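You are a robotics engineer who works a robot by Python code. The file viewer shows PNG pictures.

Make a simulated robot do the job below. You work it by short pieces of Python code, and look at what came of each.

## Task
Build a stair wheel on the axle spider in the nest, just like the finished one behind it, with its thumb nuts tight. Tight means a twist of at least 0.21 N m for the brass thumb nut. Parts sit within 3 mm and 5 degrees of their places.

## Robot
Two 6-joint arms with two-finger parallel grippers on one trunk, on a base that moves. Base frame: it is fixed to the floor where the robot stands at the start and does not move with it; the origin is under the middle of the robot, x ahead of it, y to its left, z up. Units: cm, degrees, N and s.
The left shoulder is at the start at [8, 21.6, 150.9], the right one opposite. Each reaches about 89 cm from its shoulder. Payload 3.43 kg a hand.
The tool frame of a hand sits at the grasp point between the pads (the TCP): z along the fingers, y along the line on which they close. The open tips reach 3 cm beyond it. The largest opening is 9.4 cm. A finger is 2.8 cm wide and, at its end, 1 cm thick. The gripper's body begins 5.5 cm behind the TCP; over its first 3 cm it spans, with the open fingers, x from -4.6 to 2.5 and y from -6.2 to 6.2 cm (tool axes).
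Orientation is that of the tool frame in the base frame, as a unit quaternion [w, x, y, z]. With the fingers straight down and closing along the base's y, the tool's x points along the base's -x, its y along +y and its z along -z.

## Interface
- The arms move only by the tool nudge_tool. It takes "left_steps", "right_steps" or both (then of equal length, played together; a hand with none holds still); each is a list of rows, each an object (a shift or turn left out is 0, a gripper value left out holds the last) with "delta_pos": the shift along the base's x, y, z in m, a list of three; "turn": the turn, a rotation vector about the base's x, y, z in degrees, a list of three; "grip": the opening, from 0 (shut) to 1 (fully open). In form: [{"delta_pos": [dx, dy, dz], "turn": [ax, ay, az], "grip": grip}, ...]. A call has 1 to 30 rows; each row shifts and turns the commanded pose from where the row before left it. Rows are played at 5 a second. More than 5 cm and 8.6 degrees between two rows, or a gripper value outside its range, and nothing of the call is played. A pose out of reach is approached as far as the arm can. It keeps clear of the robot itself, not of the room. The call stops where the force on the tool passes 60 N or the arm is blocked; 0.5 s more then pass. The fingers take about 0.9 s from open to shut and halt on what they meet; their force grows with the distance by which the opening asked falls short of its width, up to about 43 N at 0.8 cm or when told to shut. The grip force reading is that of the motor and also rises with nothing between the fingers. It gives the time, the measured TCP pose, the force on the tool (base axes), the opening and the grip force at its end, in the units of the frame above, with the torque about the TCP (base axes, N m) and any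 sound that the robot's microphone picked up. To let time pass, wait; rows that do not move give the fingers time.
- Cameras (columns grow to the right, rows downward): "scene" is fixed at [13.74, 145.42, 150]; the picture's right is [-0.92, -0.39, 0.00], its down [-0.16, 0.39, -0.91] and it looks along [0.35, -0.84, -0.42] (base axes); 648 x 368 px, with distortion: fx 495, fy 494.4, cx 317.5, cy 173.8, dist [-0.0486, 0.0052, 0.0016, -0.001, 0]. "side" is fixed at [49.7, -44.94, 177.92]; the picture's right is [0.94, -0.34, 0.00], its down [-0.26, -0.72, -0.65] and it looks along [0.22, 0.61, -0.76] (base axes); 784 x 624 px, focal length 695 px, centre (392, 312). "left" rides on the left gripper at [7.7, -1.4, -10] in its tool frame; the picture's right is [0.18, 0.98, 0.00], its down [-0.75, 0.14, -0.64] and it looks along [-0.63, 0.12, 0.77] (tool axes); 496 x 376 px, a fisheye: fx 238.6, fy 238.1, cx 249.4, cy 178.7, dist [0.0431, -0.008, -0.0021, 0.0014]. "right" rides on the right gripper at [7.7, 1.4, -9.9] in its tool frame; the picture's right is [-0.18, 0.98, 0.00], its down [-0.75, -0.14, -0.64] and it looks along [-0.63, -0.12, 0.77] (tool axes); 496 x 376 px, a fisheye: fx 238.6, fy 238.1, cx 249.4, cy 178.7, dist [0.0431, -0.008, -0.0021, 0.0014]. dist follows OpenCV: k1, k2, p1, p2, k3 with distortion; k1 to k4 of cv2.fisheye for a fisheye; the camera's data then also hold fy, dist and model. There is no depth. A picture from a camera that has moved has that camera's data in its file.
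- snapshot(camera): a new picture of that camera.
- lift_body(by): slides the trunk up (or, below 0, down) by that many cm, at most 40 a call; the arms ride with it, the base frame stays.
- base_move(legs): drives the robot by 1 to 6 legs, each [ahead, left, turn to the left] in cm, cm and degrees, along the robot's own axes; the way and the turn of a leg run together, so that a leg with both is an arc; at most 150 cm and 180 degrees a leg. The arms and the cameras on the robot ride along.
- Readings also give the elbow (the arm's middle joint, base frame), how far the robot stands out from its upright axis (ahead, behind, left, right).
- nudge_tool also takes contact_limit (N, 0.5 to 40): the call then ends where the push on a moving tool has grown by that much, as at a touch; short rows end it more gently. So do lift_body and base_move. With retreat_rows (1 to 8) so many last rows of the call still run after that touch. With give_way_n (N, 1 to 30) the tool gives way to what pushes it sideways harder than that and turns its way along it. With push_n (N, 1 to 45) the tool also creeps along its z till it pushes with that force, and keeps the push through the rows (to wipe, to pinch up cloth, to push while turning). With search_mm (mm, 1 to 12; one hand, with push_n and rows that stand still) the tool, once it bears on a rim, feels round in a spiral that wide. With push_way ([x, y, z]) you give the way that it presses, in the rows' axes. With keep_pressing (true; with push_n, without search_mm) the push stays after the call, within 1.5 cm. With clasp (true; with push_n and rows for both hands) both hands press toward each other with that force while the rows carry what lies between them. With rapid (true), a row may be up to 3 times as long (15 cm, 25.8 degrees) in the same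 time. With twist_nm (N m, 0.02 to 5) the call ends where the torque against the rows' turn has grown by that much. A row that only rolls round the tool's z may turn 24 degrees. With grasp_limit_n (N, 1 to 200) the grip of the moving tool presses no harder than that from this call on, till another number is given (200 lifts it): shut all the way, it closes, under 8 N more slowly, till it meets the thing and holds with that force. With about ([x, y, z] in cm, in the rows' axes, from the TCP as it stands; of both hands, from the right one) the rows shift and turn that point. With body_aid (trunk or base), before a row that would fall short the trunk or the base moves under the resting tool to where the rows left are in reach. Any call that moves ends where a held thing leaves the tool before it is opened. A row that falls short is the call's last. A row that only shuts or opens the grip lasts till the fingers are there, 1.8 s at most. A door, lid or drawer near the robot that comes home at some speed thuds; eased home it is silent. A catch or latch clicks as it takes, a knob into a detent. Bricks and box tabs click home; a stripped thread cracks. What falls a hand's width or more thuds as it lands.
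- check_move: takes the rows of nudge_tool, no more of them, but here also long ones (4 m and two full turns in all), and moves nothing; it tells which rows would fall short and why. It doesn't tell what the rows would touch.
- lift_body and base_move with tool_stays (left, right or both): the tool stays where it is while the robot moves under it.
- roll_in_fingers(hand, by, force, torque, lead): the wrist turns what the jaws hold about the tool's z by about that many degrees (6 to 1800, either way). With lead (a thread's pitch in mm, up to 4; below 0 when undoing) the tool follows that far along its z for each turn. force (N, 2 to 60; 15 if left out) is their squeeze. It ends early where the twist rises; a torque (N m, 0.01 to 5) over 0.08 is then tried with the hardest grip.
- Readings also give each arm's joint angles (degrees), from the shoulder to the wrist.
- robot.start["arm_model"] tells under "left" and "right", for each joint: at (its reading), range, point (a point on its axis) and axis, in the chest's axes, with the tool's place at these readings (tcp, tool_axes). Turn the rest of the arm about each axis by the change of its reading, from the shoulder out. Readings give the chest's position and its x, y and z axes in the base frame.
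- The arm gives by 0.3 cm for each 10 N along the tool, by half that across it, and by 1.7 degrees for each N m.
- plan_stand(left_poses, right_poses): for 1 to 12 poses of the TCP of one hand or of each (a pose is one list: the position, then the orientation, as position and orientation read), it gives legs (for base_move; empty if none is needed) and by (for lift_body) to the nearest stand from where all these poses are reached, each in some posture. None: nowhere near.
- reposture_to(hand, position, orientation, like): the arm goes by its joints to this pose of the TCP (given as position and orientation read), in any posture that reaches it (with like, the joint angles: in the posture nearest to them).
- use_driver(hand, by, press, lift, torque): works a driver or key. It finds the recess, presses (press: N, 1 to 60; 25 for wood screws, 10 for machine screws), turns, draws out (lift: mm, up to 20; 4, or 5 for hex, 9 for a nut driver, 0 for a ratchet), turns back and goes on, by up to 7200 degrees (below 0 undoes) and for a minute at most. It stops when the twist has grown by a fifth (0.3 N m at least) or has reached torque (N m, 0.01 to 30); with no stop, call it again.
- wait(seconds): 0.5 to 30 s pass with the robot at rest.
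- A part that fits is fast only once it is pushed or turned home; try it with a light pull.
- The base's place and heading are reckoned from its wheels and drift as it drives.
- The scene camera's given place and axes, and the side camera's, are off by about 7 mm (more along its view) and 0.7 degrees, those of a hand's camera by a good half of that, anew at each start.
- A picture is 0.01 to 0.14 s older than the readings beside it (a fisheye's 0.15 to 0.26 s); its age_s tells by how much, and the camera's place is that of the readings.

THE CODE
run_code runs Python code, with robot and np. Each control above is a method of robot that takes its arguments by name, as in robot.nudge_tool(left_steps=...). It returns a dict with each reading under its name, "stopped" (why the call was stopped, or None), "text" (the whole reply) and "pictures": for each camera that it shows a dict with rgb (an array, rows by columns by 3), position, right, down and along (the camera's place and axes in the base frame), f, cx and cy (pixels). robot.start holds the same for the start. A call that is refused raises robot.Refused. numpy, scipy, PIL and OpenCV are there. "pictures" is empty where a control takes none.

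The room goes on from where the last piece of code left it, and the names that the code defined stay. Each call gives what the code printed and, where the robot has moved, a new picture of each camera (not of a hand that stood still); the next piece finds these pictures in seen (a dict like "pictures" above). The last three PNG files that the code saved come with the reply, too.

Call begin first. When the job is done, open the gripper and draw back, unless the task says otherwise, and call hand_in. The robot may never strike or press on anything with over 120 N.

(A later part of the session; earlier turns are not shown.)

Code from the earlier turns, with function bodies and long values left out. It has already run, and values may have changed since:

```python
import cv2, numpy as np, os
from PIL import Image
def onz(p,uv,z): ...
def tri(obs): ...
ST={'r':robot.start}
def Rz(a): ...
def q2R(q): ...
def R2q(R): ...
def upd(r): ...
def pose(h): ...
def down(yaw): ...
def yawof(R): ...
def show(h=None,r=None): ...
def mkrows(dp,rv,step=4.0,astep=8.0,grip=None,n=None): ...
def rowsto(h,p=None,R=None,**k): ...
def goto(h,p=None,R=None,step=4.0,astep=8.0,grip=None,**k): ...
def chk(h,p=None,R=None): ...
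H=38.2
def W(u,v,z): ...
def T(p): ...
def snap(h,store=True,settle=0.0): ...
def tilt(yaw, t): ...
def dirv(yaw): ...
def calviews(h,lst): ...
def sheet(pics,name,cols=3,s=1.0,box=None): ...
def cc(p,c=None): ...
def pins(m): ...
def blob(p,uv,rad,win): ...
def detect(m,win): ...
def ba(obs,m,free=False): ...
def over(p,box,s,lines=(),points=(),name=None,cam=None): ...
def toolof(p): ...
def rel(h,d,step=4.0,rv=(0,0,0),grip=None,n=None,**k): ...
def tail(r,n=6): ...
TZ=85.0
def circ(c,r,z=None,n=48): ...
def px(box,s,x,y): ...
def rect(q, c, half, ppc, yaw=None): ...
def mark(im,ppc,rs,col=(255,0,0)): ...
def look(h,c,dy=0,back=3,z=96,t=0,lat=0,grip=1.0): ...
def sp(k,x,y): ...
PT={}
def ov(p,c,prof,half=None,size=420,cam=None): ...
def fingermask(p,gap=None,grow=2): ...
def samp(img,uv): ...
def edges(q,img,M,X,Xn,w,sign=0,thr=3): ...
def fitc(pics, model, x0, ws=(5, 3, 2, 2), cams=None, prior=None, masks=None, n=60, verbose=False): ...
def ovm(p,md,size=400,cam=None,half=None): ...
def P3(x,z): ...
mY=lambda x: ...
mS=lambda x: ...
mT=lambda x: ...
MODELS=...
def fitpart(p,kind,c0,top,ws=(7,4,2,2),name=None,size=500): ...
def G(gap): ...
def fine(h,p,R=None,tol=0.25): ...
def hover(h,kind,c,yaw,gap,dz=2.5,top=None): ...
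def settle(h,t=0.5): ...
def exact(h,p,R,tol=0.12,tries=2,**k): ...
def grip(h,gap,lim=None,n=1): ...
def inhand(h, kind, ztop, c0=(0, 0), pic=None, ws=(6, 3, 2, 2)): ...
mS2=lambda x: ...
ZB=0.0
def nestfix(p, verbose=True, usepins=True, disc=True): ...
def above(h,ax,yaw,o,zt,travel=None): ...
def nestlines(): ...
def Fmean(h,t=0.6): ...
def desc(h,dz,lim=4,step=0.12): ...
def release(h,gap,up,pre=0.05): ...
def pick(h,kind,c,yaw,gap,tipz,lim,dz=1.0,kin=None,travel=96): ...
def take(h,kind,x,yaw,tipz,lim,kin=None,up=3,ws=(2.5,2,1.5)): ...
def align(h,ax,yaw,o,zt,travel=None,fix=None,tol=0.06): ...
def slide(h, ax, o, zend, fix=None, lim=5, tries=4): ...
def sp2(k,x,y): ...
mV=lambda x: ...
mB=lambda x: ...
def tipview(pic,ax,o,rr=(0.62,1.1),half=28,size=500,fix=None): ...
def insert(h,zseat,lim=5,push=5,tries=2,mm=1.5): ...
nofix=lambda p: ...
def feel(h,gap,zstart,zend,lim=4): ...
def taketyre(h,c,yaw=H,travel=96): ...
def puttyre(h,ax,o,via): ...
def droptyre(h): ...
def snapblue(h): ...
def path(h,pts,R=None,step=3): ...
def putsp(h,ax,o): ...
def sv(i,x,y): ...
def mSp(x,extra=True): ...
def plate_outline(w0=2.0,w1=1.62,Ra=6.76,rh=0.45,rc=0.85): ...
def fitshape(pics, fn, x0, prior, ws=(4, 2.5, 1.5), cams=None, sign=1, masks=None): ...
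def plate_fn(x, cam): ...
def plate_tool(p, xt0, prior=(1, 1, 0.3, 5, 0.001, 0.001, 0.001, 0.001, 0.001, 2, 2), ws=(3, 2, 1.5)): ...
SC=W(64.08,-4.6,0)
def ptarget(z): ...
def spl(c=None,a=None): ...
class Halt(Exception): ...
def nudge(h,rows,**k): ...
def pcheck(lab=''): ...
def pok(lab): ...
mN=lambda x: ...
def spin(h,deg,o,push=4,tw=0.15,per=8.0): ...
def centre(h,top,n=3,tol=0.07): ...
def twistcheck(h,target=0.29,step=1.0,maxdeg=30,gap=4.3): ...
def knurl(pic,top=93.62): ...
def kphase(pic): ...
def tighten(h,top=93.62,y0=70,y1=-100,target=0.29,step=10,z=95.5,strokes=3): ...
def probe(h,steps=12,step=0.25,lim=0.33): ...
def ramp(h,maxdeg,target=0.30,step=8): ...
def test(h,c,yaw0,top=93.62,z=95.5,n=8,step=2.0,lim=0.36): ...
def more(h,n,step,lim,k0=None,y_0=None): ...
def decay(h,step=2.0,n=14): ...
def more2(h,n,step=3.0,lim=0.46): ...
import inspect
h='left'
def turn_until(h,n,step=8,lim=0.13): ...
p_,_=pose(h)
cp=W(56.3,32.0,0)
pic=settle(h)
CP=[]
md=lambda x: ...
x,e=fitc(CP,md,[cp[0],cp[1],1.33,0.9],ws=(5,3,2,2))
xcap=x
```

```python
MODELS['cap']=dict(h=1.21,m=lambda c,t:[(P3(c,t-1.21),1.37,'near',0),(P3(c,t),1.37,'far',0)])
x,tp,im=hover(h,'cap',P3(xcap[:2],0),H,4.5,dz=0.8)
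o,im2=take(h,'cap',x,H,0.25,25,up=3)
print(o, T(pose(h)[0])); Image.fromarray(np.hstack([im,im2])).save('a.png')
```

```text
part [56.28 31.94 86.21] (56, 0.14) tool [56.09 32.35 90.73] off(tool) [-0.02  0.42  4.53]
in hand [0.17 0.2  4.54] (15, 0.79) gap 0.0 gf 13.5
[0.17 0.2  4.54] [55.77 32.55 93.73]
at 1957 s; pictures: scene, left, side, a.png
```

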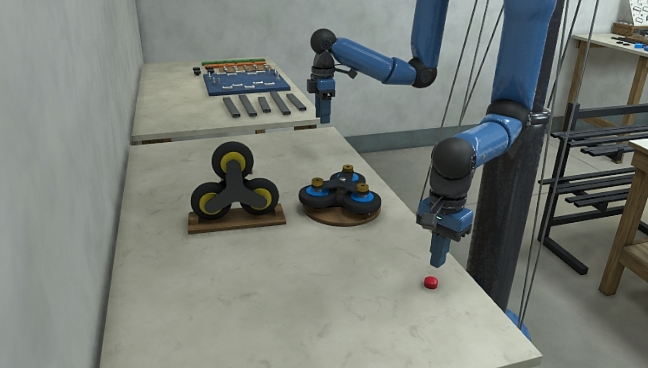

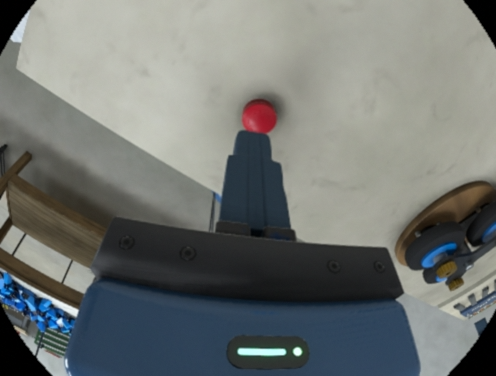

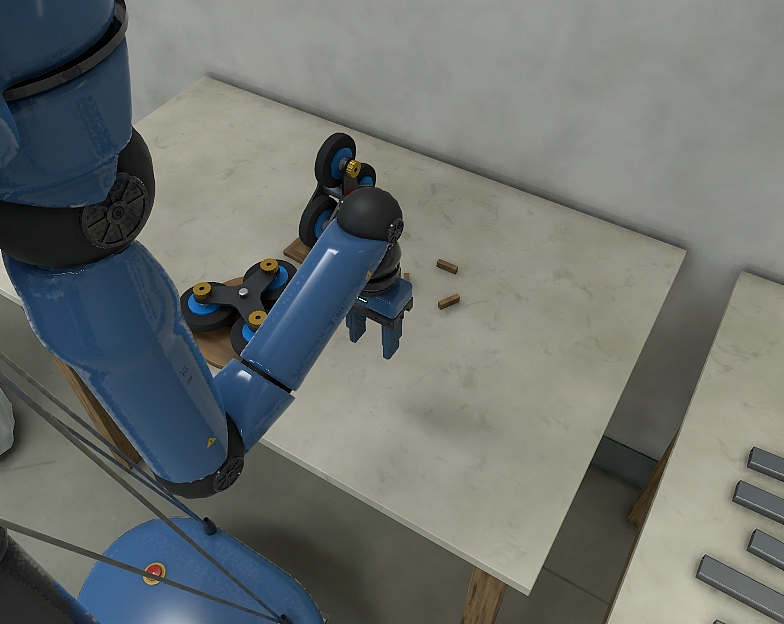

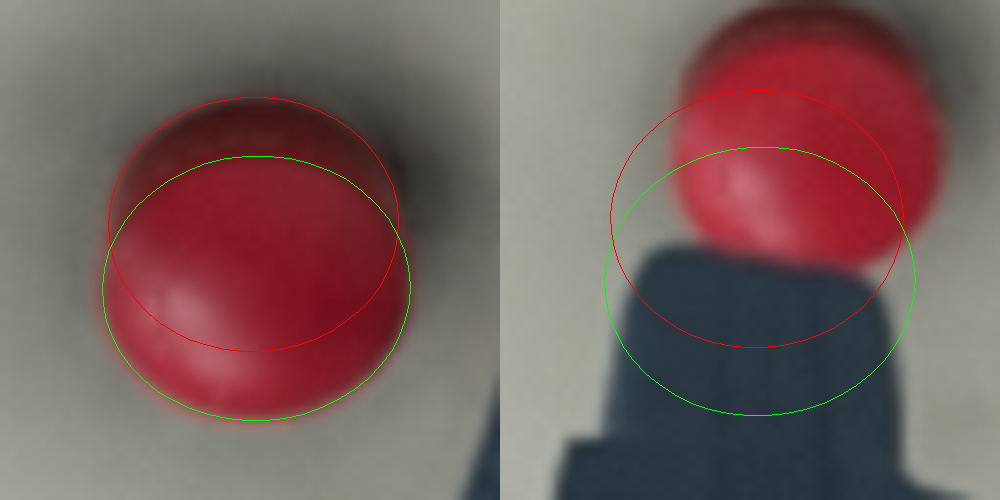

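```python
show(h)
print(robot.check_move(left_steps=[{'turn':[0,0,8]}]*6)['text'])
print(robot.check_move(left_steps=[{'delta_pos':[0,0,-0.01]}]*6)['text'])
```

```text
left p [23.7  60.07 93.73] yaw -111.4 zax [ 0.01 -0.   -1.  ] F [0.4, -0.5, 0.5] T [0.02, 0.0, 0.01] gap 0.0 gf 13.5 J [37.9, -6.2, 0.0, 103.9, 0.7, -97.6, 172.5]
  stopped: None | t 1956.5 chest [22.74, 7.54, 150.07]
left hand would fall short: row 1, 2, 3, 4, 5, 6 (row 1: joint 6 at its end (1 is at the shoulder); short by 0.1 cm and 8.0 degrees; another posture of the arm reaches the last pose; with body_aid the robot looks for a place from which the rows are in reach)
every row is in reach
at 1957 s; pictures: scene, side
```

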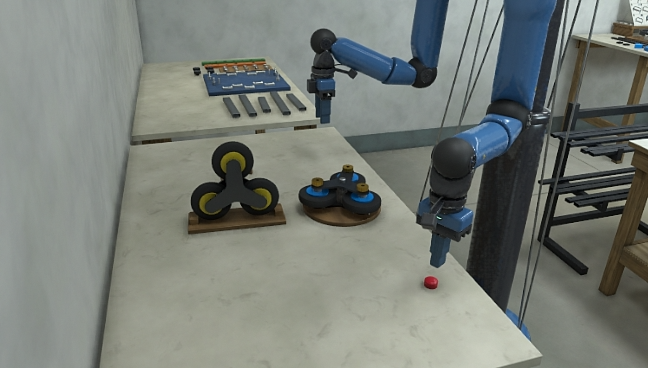

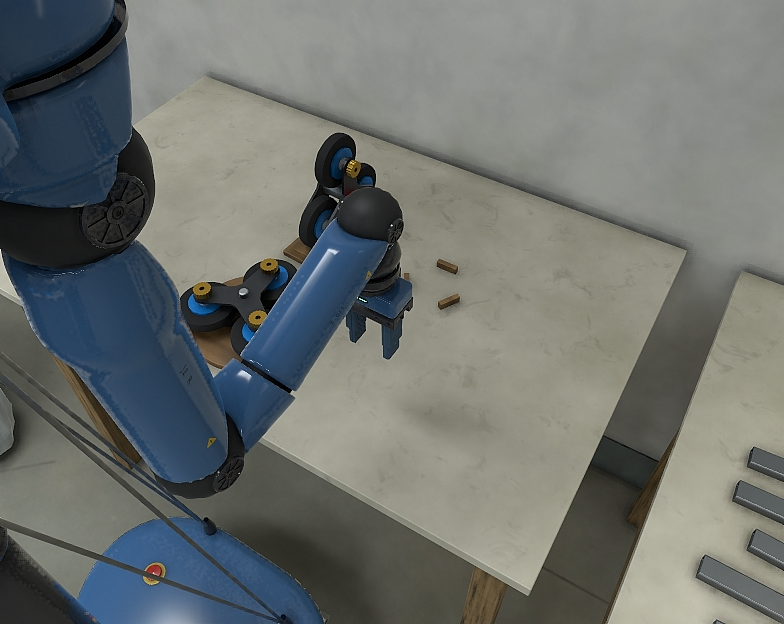

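```python
c=P3(xcap[:2],93.7)
goto(h,c,down(H+130),grip=G(4.5)); goto(h,c,down(H+60)); goto(h,c,down(H)); show(h)
x,tp,im=hover(h,'cap',P3(xcap[:2],0),H,4.5,dz=0.8)
o,im2=take(h,'cap',x,H,0.25,25,up=3)
print(o, T(pose(h)[0])); Image.fromarray(np.hstack([im,im2])).save('a.png')
```

```text
left p [24.45 59.84 93.61] yaw 38.2 zax [-0.   -0.01 -1.  ] F [0.4, 0.0, -0.7] T [0.01, -0.01, -0.01] gap 4.54 gf 0.1 J [35.9, -5.9, 0.0, 103.5, 0.1, -98.0, -35.8]
  stopped: None | t 1963.2 chest [22.74, 7.53, 150.07]
part [56.26 31.92 86.21] (56, 0.32) tool [56.38 31.96 89.88] off(tool) [ 0.15 -0.05  3.67]
in hand [0.03 0.01 2.  ] (38, 0.23) gap 2.68 gf 23.0
[0.03 0.01 2.  ] [56.05 31.73 91.21]
at 1972 s; pictures: scene, left, side, a.png
```

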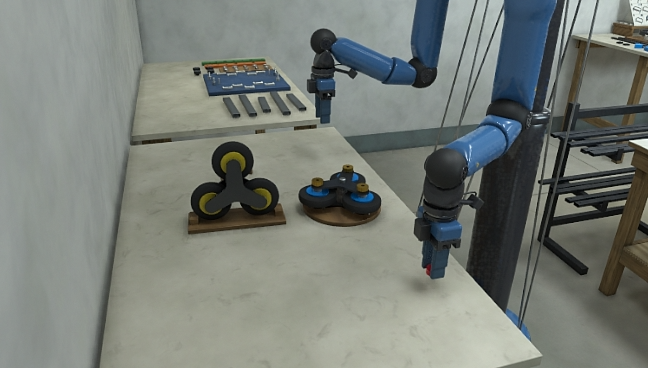

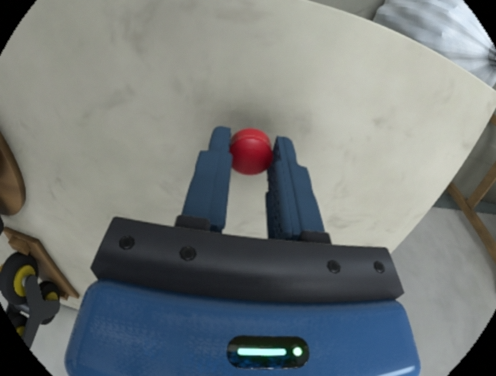

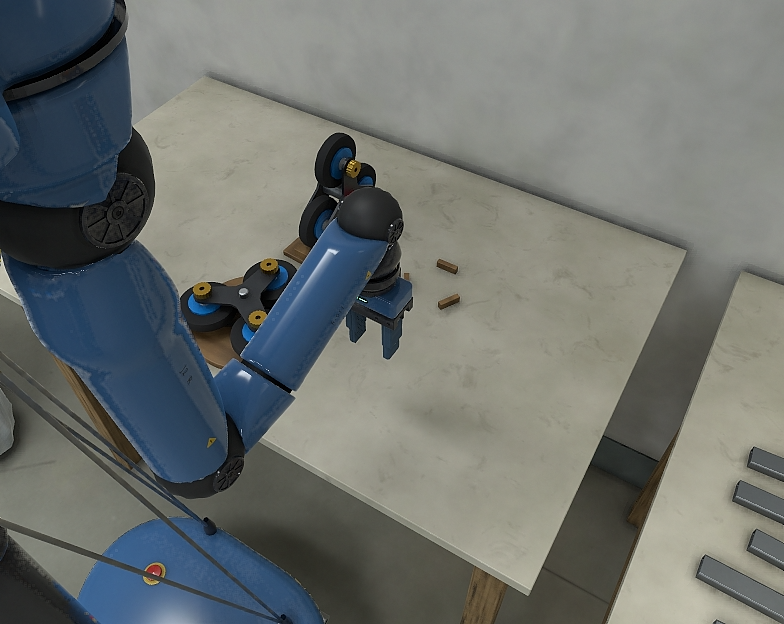

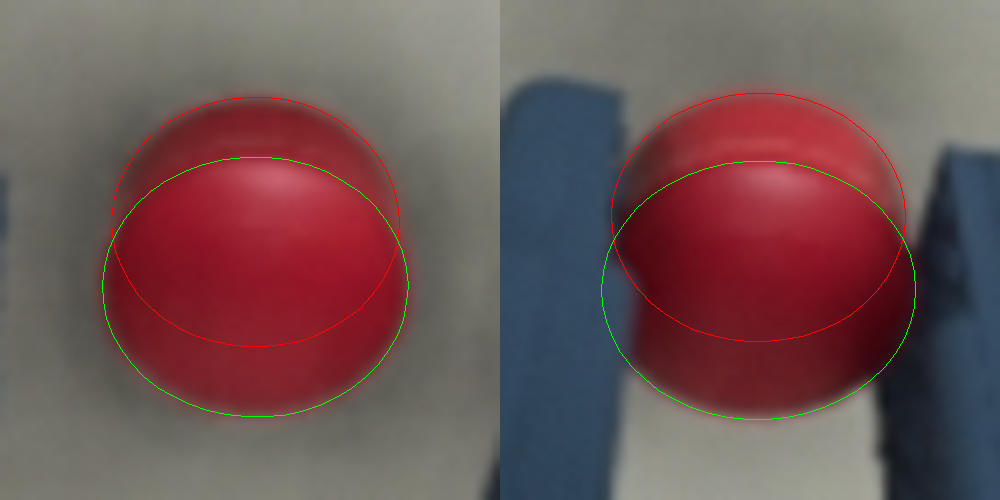

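```python
print(T(P3(SC,0)))
r,p=above(h,SC,H,o,100.0,travel=100.0); pic=settle(h); tp,R=toolof(pic)
MODELS['post']=dict(h=0.9,m=lambda c,t:[(P3(c,t),0.78,'all',-1)])
o2,im2=inhand(h,'cap',o[2],pic=pic,ws=(2.5,2,1.5))
print(T(tp),R[:,2])
Image.fromarray(np.hstack([ov(pic,P3(SC,93.2),[(0.8,93.2),(0.8,92.3)],size=500),im2])).save('a.png')
```

```text
[64.08 -4.6   0.  ]
in hand [ 0.21 -0.04  2.  ] (37, 0.27) gap 2.68 gf 22.6
[ 64.11  -4.66 100.13] [-0. -0. -1.]
at 1979 s; pictures: scene, left, side, a.png
```

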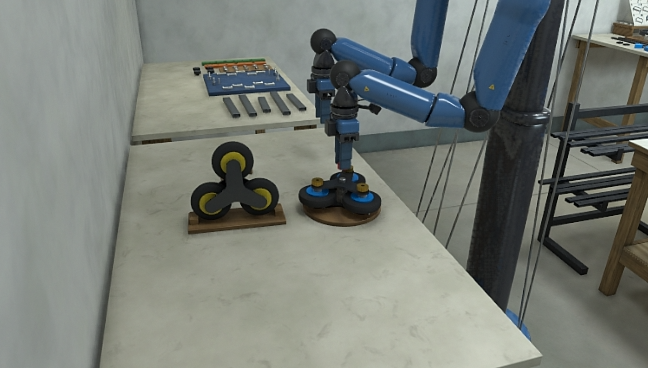

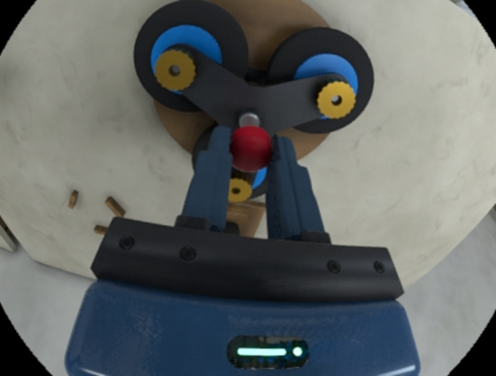

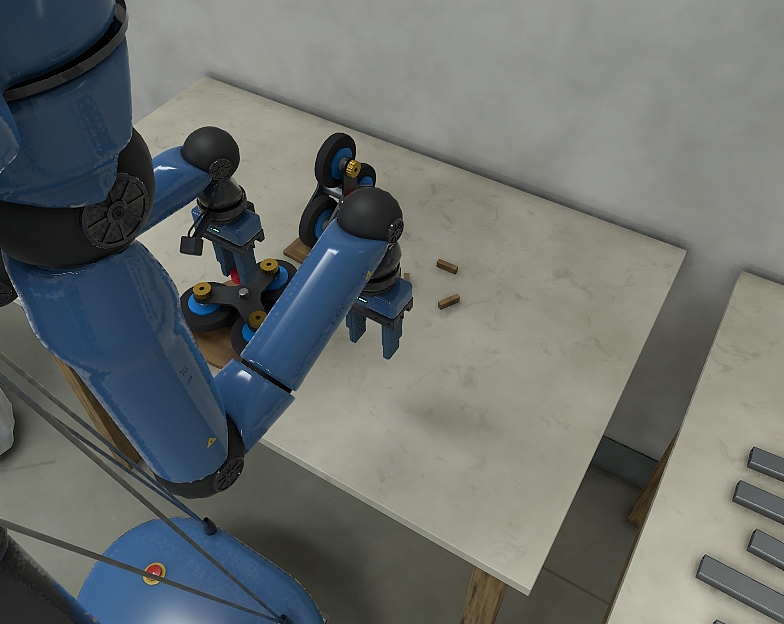

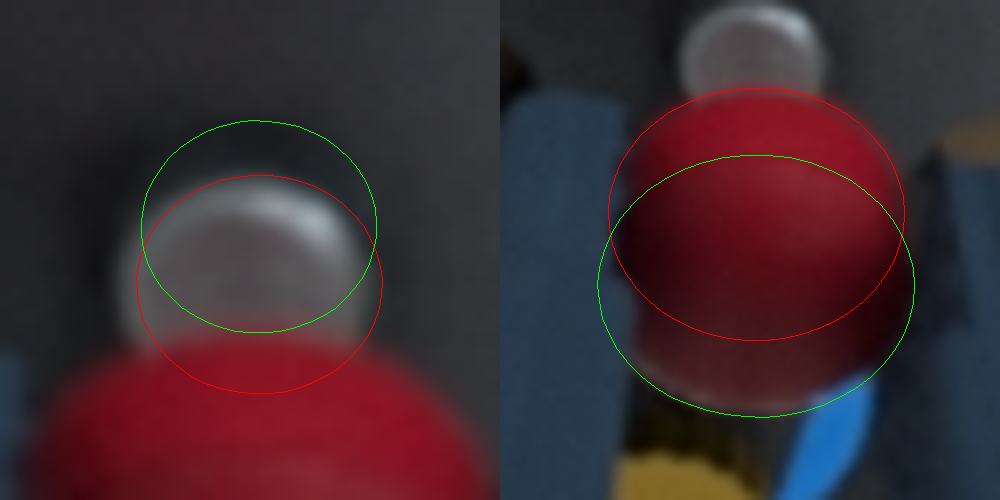

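```python
PP=[]
for yw in (0,-80,0,80,0):
    R=down(H+yw); p=P3(SC,99.0)-R@np.array([2.0,0,0])
    goto(h,p,R)
    if yw or not PP: PP.append(settle(h))
md=lambda x:[(np.array([x[0],x[1],x[2]]),x[3],'all',-1)]
x,e=fitc(PP,md,[SC[0],SC[1],93.1,0.8],ws=(3,2,1.5)); print(T(x[:3]),x[3],e)
ims=[ov(p,x[:3],[(x[3],x[2]),(0.8,92.3)],size=330) for p in PP]
def redpic(p):
    q=dict(p); a=p['rgb'].astype(float); rr=np.clip((a[...,0]-0.5*(a[...,1]+a[...,2]))*2.5,0,255); q['rgb']=np.dstack([rr]*3).astype(np.uint8); return q
ims2=[]
for p in PP:
    o_,im_=inhand(h,'cap',o[2],pic=p,ws=(2.5,2,1.5)); ims2.append(np.array(Image.fromarray(im_).resize((330,330))))
Image.fromarray(np.vstack([np.hstack(ims),np.hstack(ims2)])).save('a.png'); xpost=x
```

```text
[64.08 -4.76 93.31] 0.8009238667938465 (180, 0.79)
in hand [ 0.22 -0.04  2.  ] (37, 0.13) gap 2.68 gf 22.0
in hand [ 0.23 -0.05  2.  ] (38, 0.68) gap 2.68 gf 22.0
in hand [ 0.21 -0.07  2.  ] (38, 0.26) gap 2.68 gf 22.0
at 1991 s; pictures: scene, left, side, a.png
```

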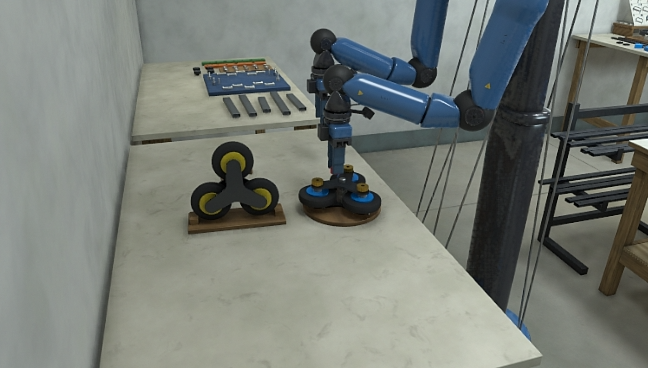

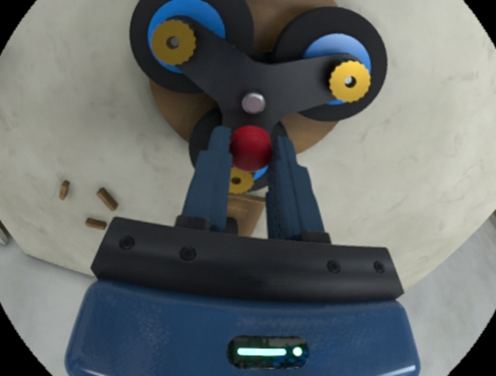

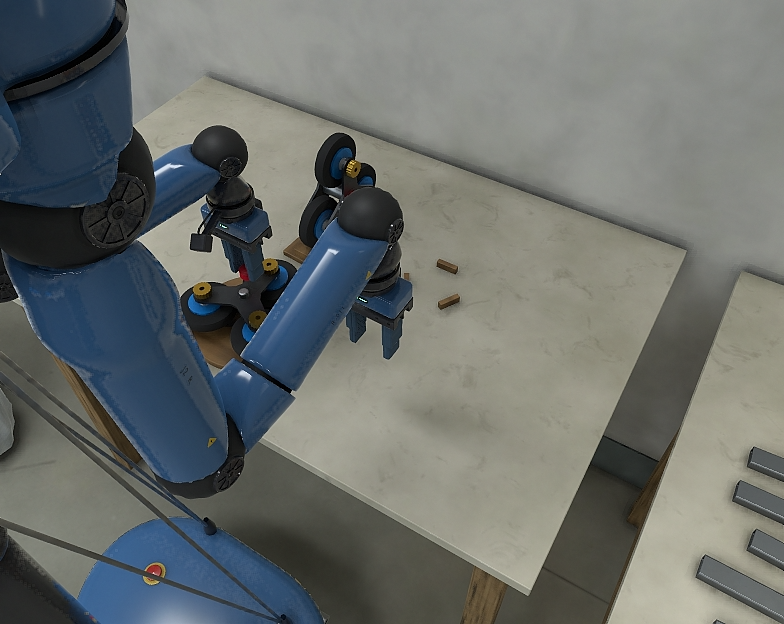

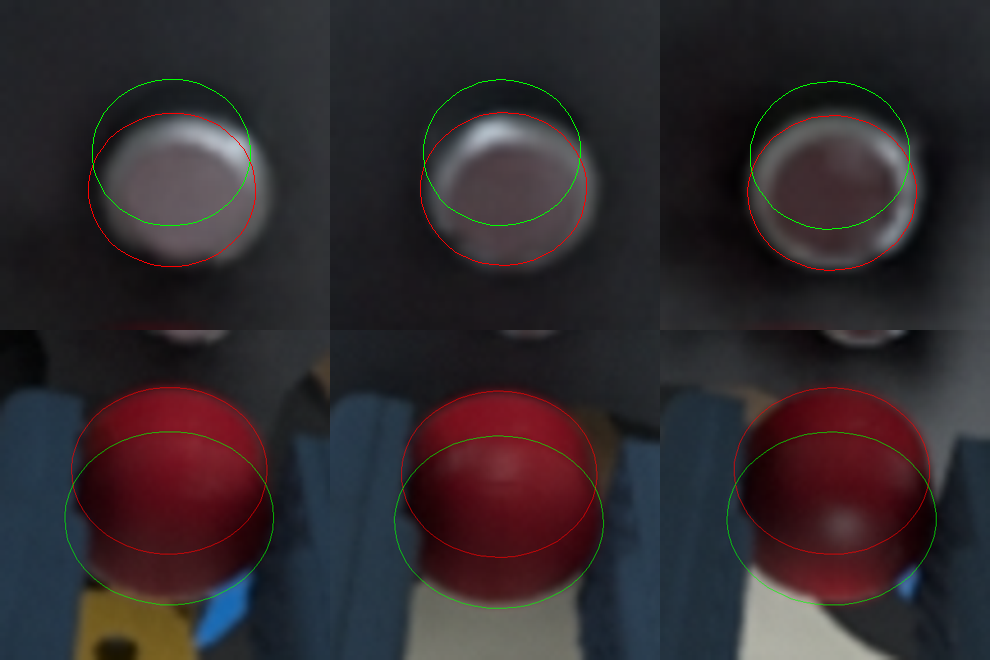

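```python
c=W(58,18,0)
goto(h,P3(c,99.5),down(H),step=2); goto(h,P3(c,90),down(H),step=2); exact(h,P3(c,89.2),down(H))
o_,im0=inhand(h,'cap',o[2],ws=(2.5,2,1.5))
desc(h,1.2,lim=2,step=0.04); pic=settle(h); print('touch at',toolof(pic)[0][2])
o_,im1=inhand(h,'cap',o[2],pic=pic,ws=(2.5,2,1.5))
Image.fromarray(np.hstack([im0,im1])).save('a.png')
```

```text
in hand [ 0.2  -0.05  2.  ] (38, 0.52) gap 2.68 gf 22.7
  desc -> [57.88 18.07 88.57] stopped F(uvz) [0.67 0.36 0.1 ] T [ 0.03  0.03 -0.01]
touch at 88.69940099148157
in hand [ 0.19 -0.05  2.  ] (36, 0.42) gap 2.68 gf 22.1
at 2005 s; pictures: scene, left, side, a.png
```

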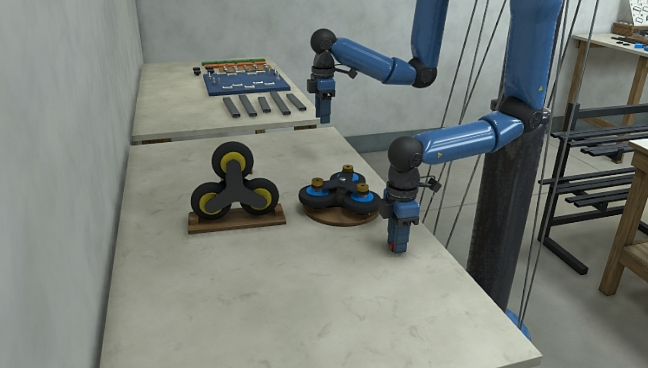

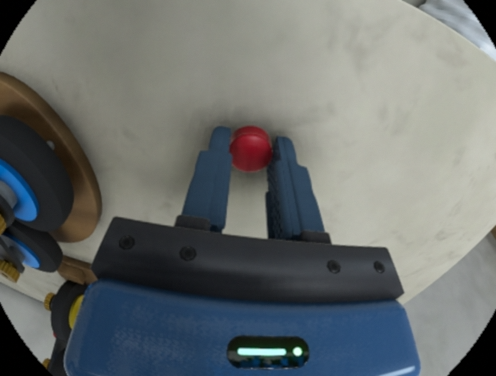

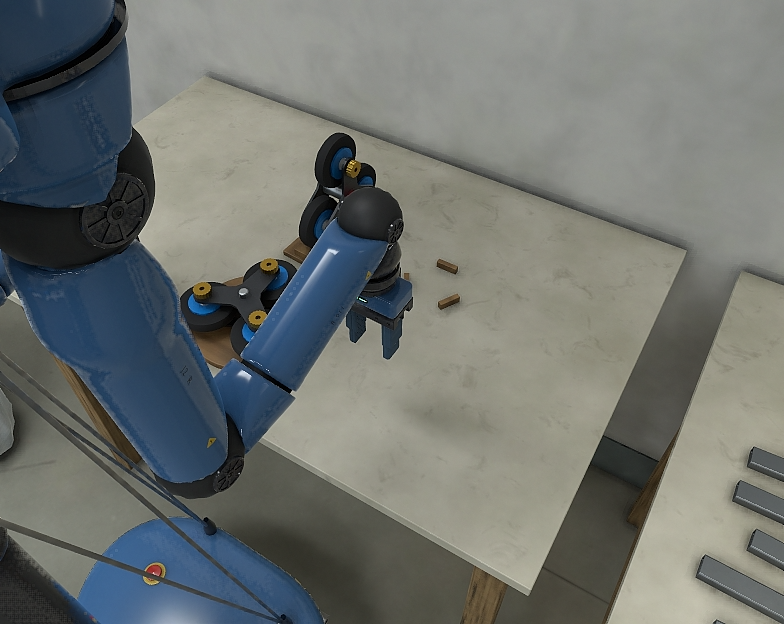

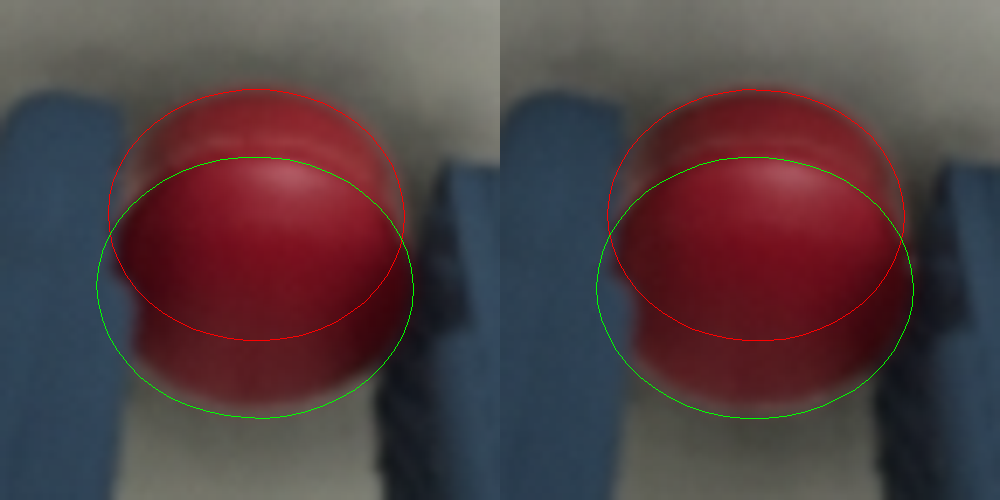

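```python
grip(h,4.2,n=2); pic=settle(h); tp,R=toolof(pic)
x,e,im=fitpart(pic,'cap',tp,86.21,ws=(4,2,1.5)); print(T(x),e,R.T@(x-tp))
exact(h,P3(x,88.55),down(H)); goto(h,P3(x,88.12),down(H),step=0.06,contact_limit=3); pic=settle(h); zg=toolof(pic)[0][2]; print(zg,T(ST['r'][h+'_wrist_force']))
grip(h,0,lim=20,n=3); zt=zg-TZ-1.21
ims=[im]
o,im=inhand(h,'cap',zt,ws=(2.5,2,1.5)); ims.append(im)
rel(h,[0,0,1.0],step=0.25)
for i in range(4):
    upd(robot.wait(seconds=2)); o,im=inhand(h,'cap',zt,ws=(2.5,2,1.5))
ims.append(im); Image.fromarray(np.hstack(ims)).save('a.png')
```

```text
[58.01 18.03 86.21] (56, 0.12) [-0.03  0.01  2.47]
88.19063647119415 [-0.53  0.29 -0.3 ]
in hand [0.09 0.01 1.98] (38, 0.34) gap 2.7 gf 16.2
in hand [0.11 0.02 1.98] (38, 0.38) gap 2.7 gf 16.8
in hand [0.11 0.02 1.98] (38, 0.37) gap 2.7 gf 16.7
in hand [0.11 0.02 1.98] (38, 0.38) gap 2.7 gf 16.6
in hand [0.11 0.02 1.98] (38, 0.36) gap 2.7 gf 16.9
at 2024 s; pictures: scene, left, side, a.png
```

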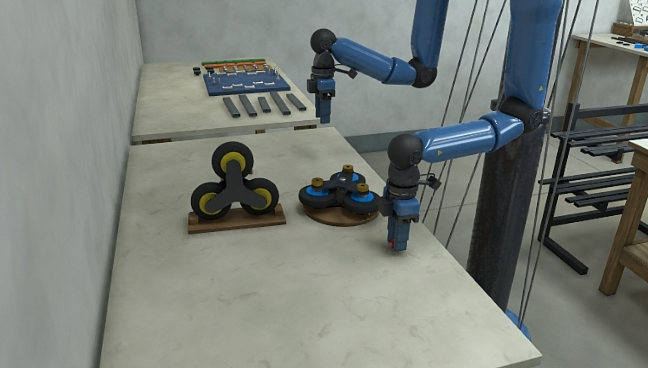

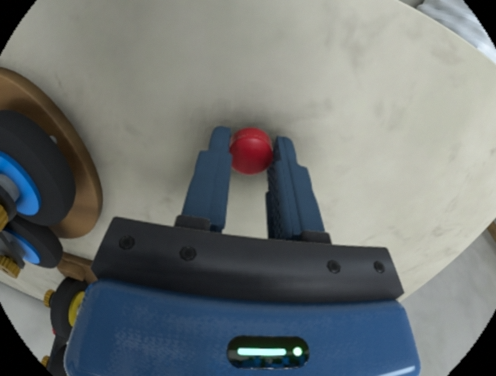

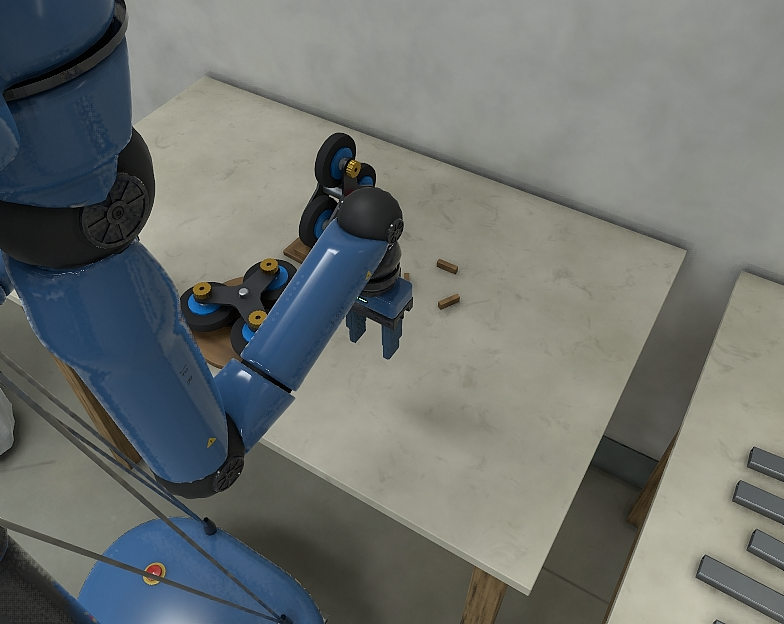

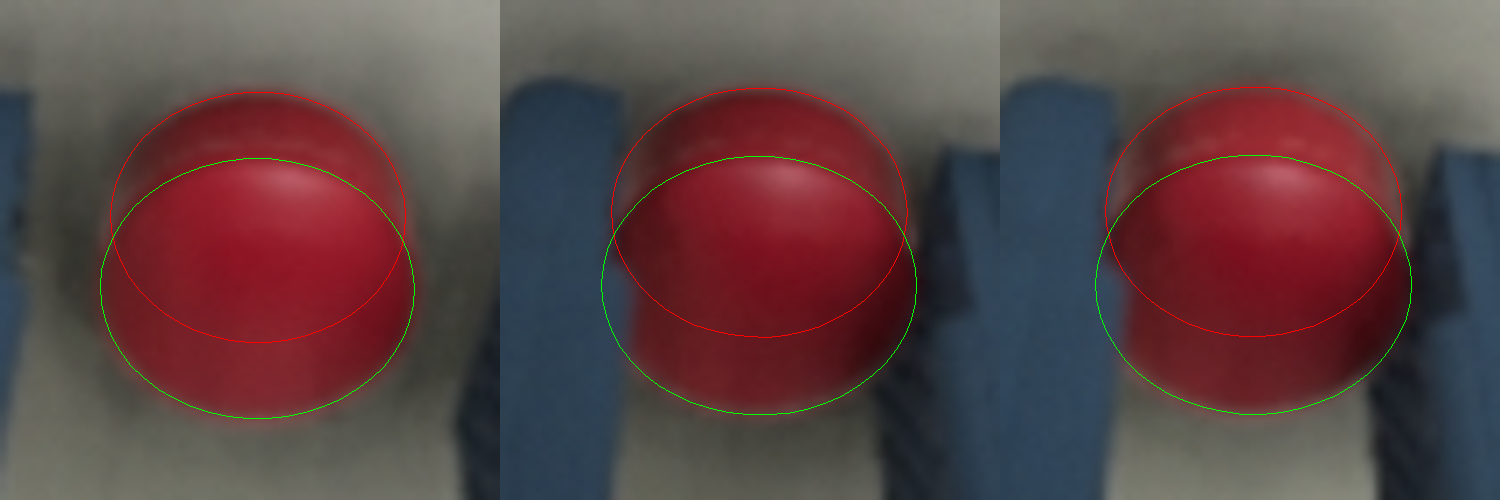

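```python
o_ref=o.copy()
a,_=pose(h); goto(h,P3(a,99.0),step=1.0)
o1,im1=inhand(h,'cap',zt,ws=(2.5,2,1.5))
R=down(H); goto(h,P3(SC,99.0)-R@np.array([2.0,0,0]),R,step=1.0); pic=settle(h)
o2,im2=inhand(h,'cap',zt,pic=pic,ws=(2.5,2,1.5))
md=lambda x:[(np.array([x[0],x[1],93.2]),0.8,'all',-1)]
xs=[fitc([p],md,xpost[:2],ws=(3,2,1.5))[0] for p in PP+[pic]]; print([T(P3(x,0))[:2] for x in xs])
Image.fromarray(np.hstack([im1,im2])).save('a.png')
```

```text
in hand [0.09 0.01 1.98] (38, 0.28) gap 2.7 gf 16.7
in hand [0.12 0.01 1.98] (38, 0.22) gap 2.7 gf 17.1
[array([64.12, -4.61]), array([64.2 , -4.81]), array([64.05, -4.73]), array([64.12, -4.79])]
at 2033 s; pictures: scene, left, side, a.png
```

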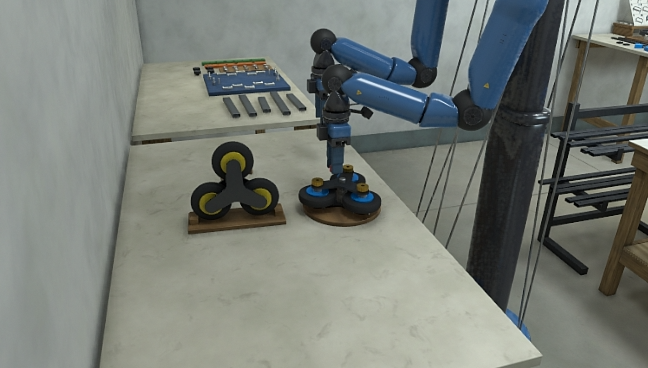

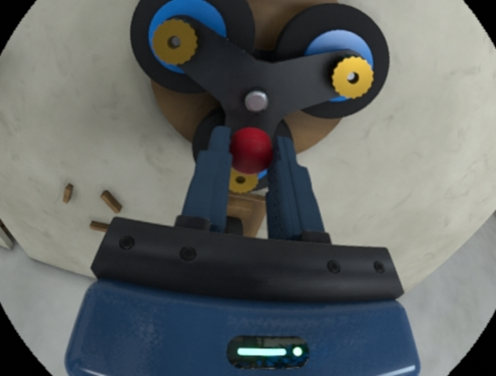

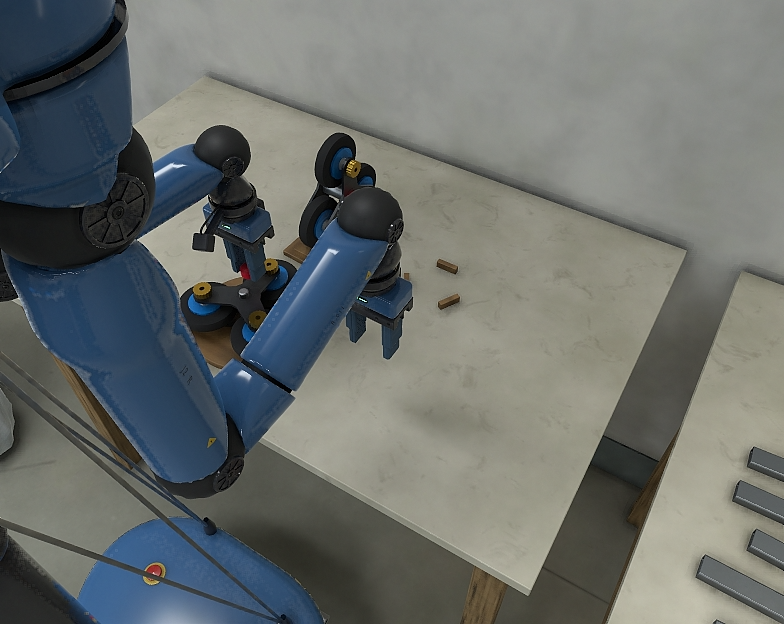

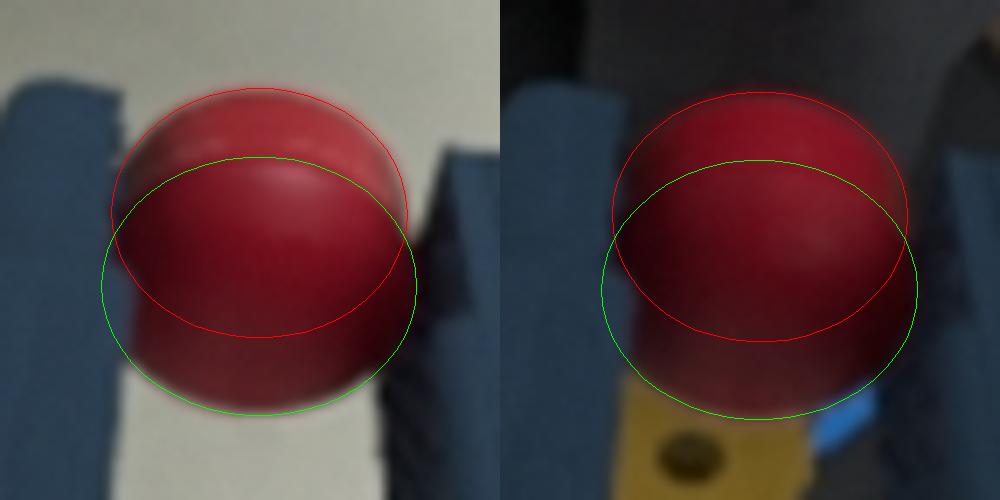

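```python
PC=W(64.12,-4.72,0); o=np.array([0.09,0.01,zt])
goto(h,P3(PC,98.0),step=0.6)
r,p=above(h,PC,H,o,96.95)
E=[]
for i in range(2):
    pic=settle(h); tp,R=toolof(pic); e=tp+R@np.array([o[0],o[1],3.19])-P3(PC,93.25); print(T(e),T(pose(h)[0]))
    e[2]=0
    if np.linalg.norm(e)<0.1: break
    rel(h,-e*0.7)
st=desc(h,1.6,lim=3,step=0.05); pic=settle(h); tp,R=toolof(pic); print(st,T(tp),'cap bottom',tp[2]-3.19)
o2,im2=inhand(h,'cap',zt,pic=pic,ws=(2.5,2,1.5)); Image.fromarray(im2).save('a.png')
```

```text
[0.03 0.04 0.52] [64.26 -4.72 96.96]
  desc -> [64.21 -4.83 96.16] stopped F(uvz) [-2.86  0.73 -0.2 ] T [0.01 0.06 0.01]
True [64.31 -4.74 96.31] cap bottom 93.11842019378356
in hand [0.1  0.02 1.98] (38, 0.28) gap 2.7 gf 16.4
at 2042 s; pictures: scene, left, side, a.png
```

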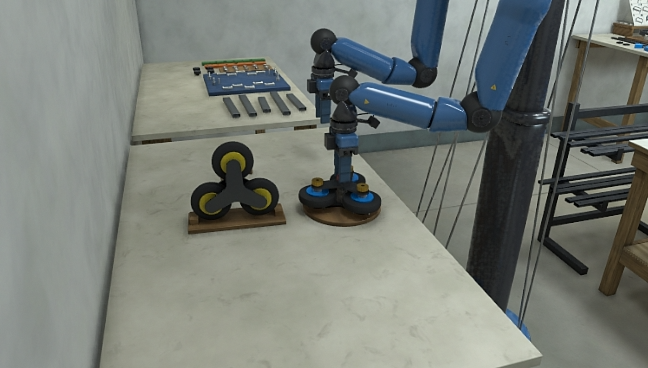

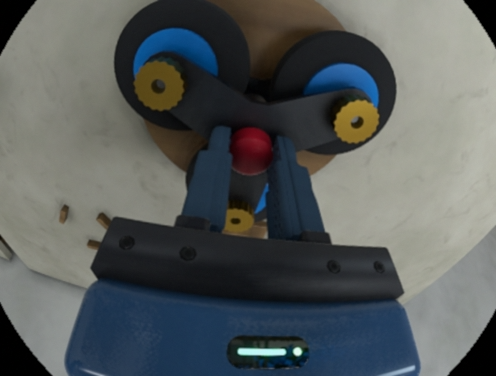

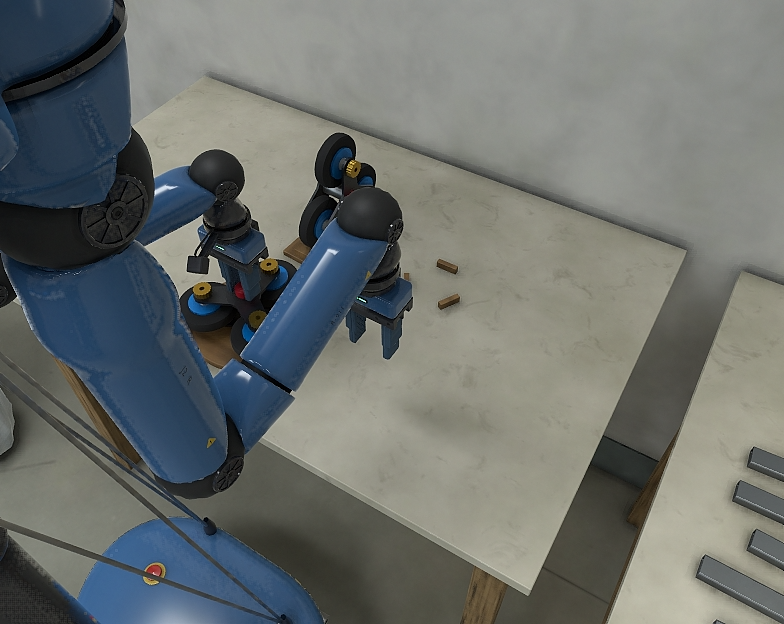

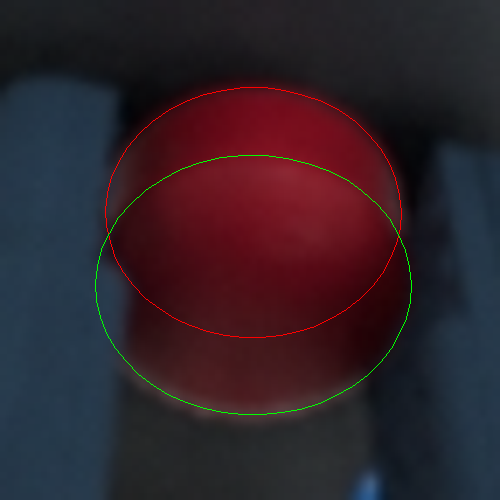

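```python
rel(h,W(-0.05,0.01,0)-W(0,0,0)); F,Tq=Fmean(h); print(T(F))
for i in range(3):
    st=desc(h,pose(h)[0][2]-95.35,lim=4,step=0.05); F,Tq=Fmean(h); pic=settle(h); tp,R=toolof(pic); print(st,T(tp),'cap bottom',tp[2]-3.19,T(F))
    if np.linalg.norm(F[:2])>2: rel(h,[F[0]*0.015,F[1]*0.015,0])
    else: break
o2,im2=inhand(h,'cap',zt,ws=(2.5,2,1.5)); Image.fromarray(im2).save('a.png')
```

```text
[-0.81  0.26  0.  ]
  desc -> [64.26 -4.66 95.55] stopped F(uvz) [-0.54 -0.21  2.7 ] T [-0.01  0.02  0.01]
True [64.24 -4.81 95.6 ] cap bottom 92.41445367440028 [ 0.91 -0.46  0.6 ]
in hand [0.09 0.02 1.98] (37, 0.34) gap 2.7 gf 16.8
at 2049 s; pictures: scene, left, side, a.png
```

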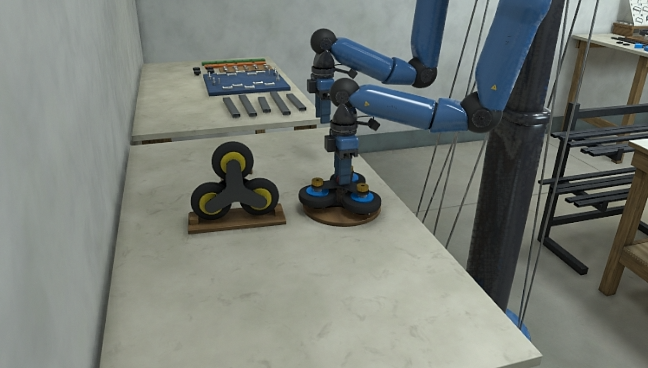

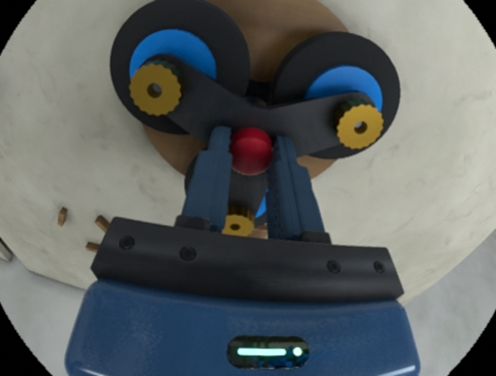

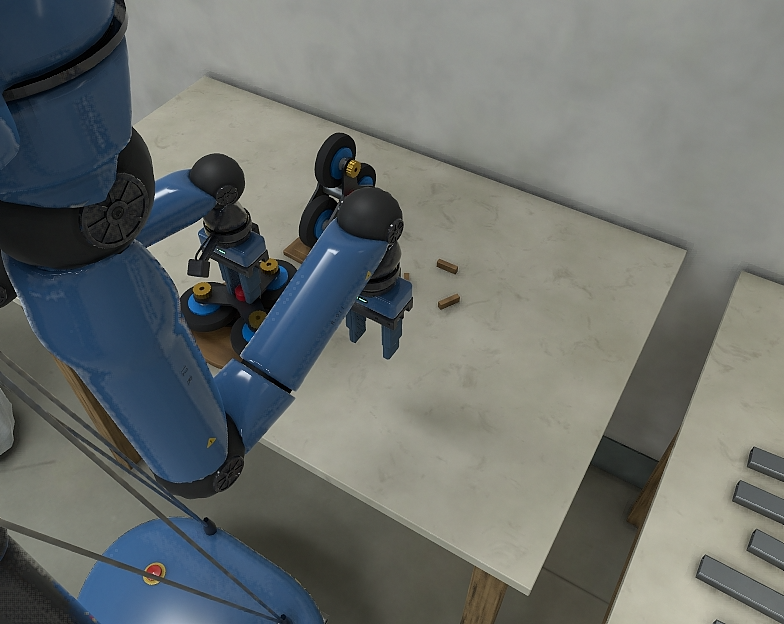

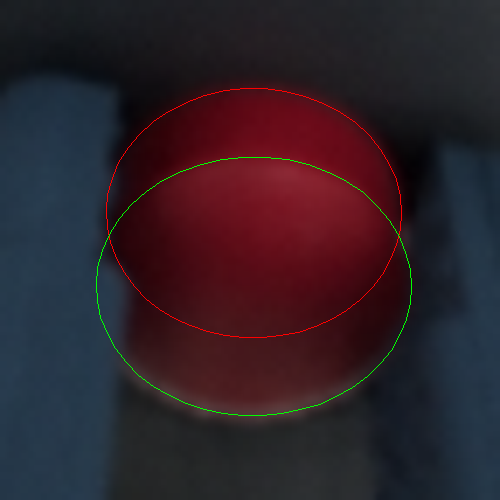

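```python
grip(h,0,lim=200,n=3)
for f in (8,14,20):
    r=nudge(h,[{}]*6,push_n=f); tail(r); print(f,T(r['left_wrist_force']),T(pose(h)[0]))
    pic=settle(h); print('  z',toolof(pic)[0][2]); o2,im2=inhand(h,'cap',zt,pic=pic,ws=(2.5,2,1.5))
    if 'heard' in r['text']: break
Image.fromarray(im2).save('a.png')
```

```text
left joints allow a turn about the tool's z of: [200.0, -140.0]
8 [-1.15  1.29  7.5 ] [64.26 -4.68 95.53]
  z 95.57330493147828
in hand [0.09 0.02 1.98] (37, 0.24) gap 2.67 gf 41.5
    ['heard: snap']
   left joints allow a turn about the tool's z of: [200.0, -140.0] | heard: snap
14 [-1.35  2.33 15.8 ] [64.25 -4.66 95.54]
  z 95.58213543698602
in hand [0.09 0.02 1.98] (37, 0.3) gap 2.67 gf 41.0
at 2054 s; pictures: scene, side, a.png
```

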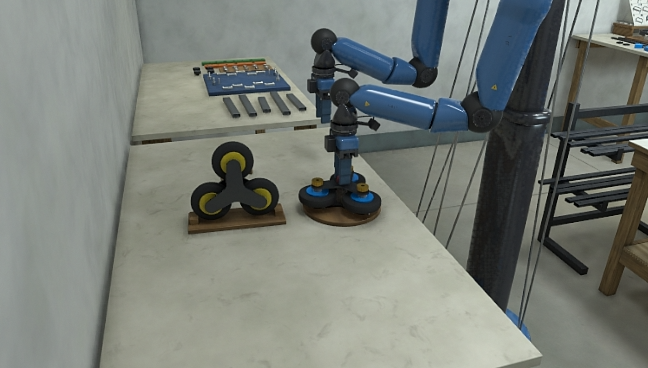

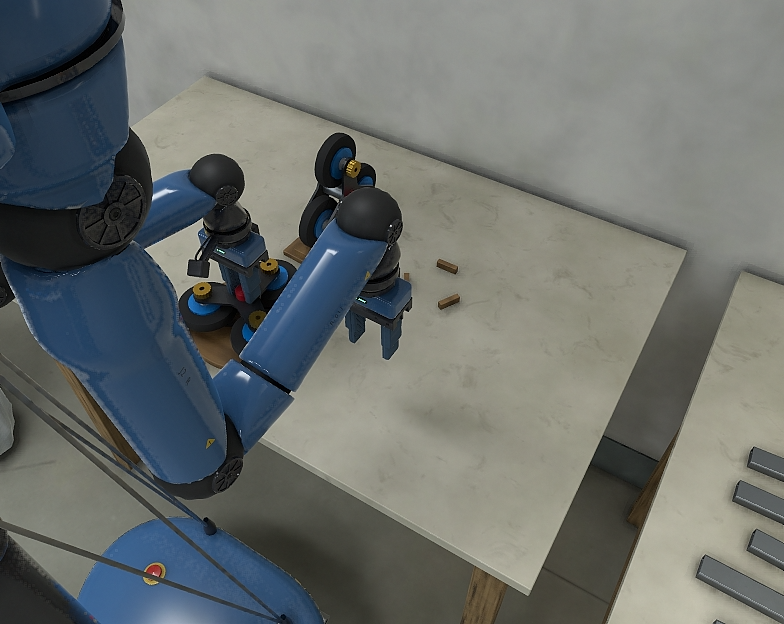

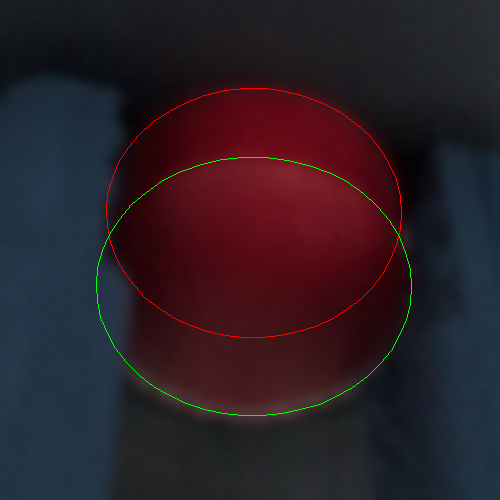

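```python
F,Tq=Fmean(h); print(T(F))
for i in range(14):
    rel(h,[0,0,0.04],n=1); F,Tq=Fmean(h); print('  ',T(F),pose(h)[0][2])
    if F[2]<-1.8: break
rel(h,[0,0,-0.05],n=1); F,Tq=Fmean(h); print(T(F),pose(h)[0][2])
grip(h,4.2,n=2); r=rel(h,[0,0,4.5],step=0.6,contact_limit=4); print(r['stopped']); pic=settle(h); show(h)
Image.fromarray(pic['rgb']).resize((992,752),Image.BICUBIC).save('a.png')
```

```text
[-2.08  2.53 15.4 ]
   [-2.61  2.18 13.4 ] 95.55
   [-2.18  2.73 13.5 ] 95.55
   [-1.69  2.22 12.9 ] 95.55
   [-1.2   1.07  9.9 ] 95.55
   [-1.76  1.64 10.9 ] 95.54
   [-2.26  1.65  7.2 ] 95.55
   [-1.31  1.41  7.5 ] 95.55
   [-1.03  1.44  7.8 ] 95.55
   [-0.82  2.68  4.9 ] 95.55
   [-0.05  2.84  4.8 ] 95.55
   [-0.49  2.93  6.  ] 95.55
   [-0.99  2.94  6.1 ] 95.55
   [0.15 2.94 6.3 ] 95.55
   [-0.17  3.83  4.5 ] 95.66
[-0.65  0.64  2.8 ] 95.66
None
left p [53.42 35.95 99.98] yaw 38.3 zax [ 0.  0. -1.] F [0.1, 0.5, -0.3] T [-0.02, 0.02, -0.01] gap 4.15 gf 0.2 J [-28.2, 5.1, 0.0, 102.7, -0.1, -107.7, 28.2]
  stopped: None | t 2072.1 chest [22.64, 7.42, 150.04]
at 2072 s; pictures: scene, left, side, a.png
```

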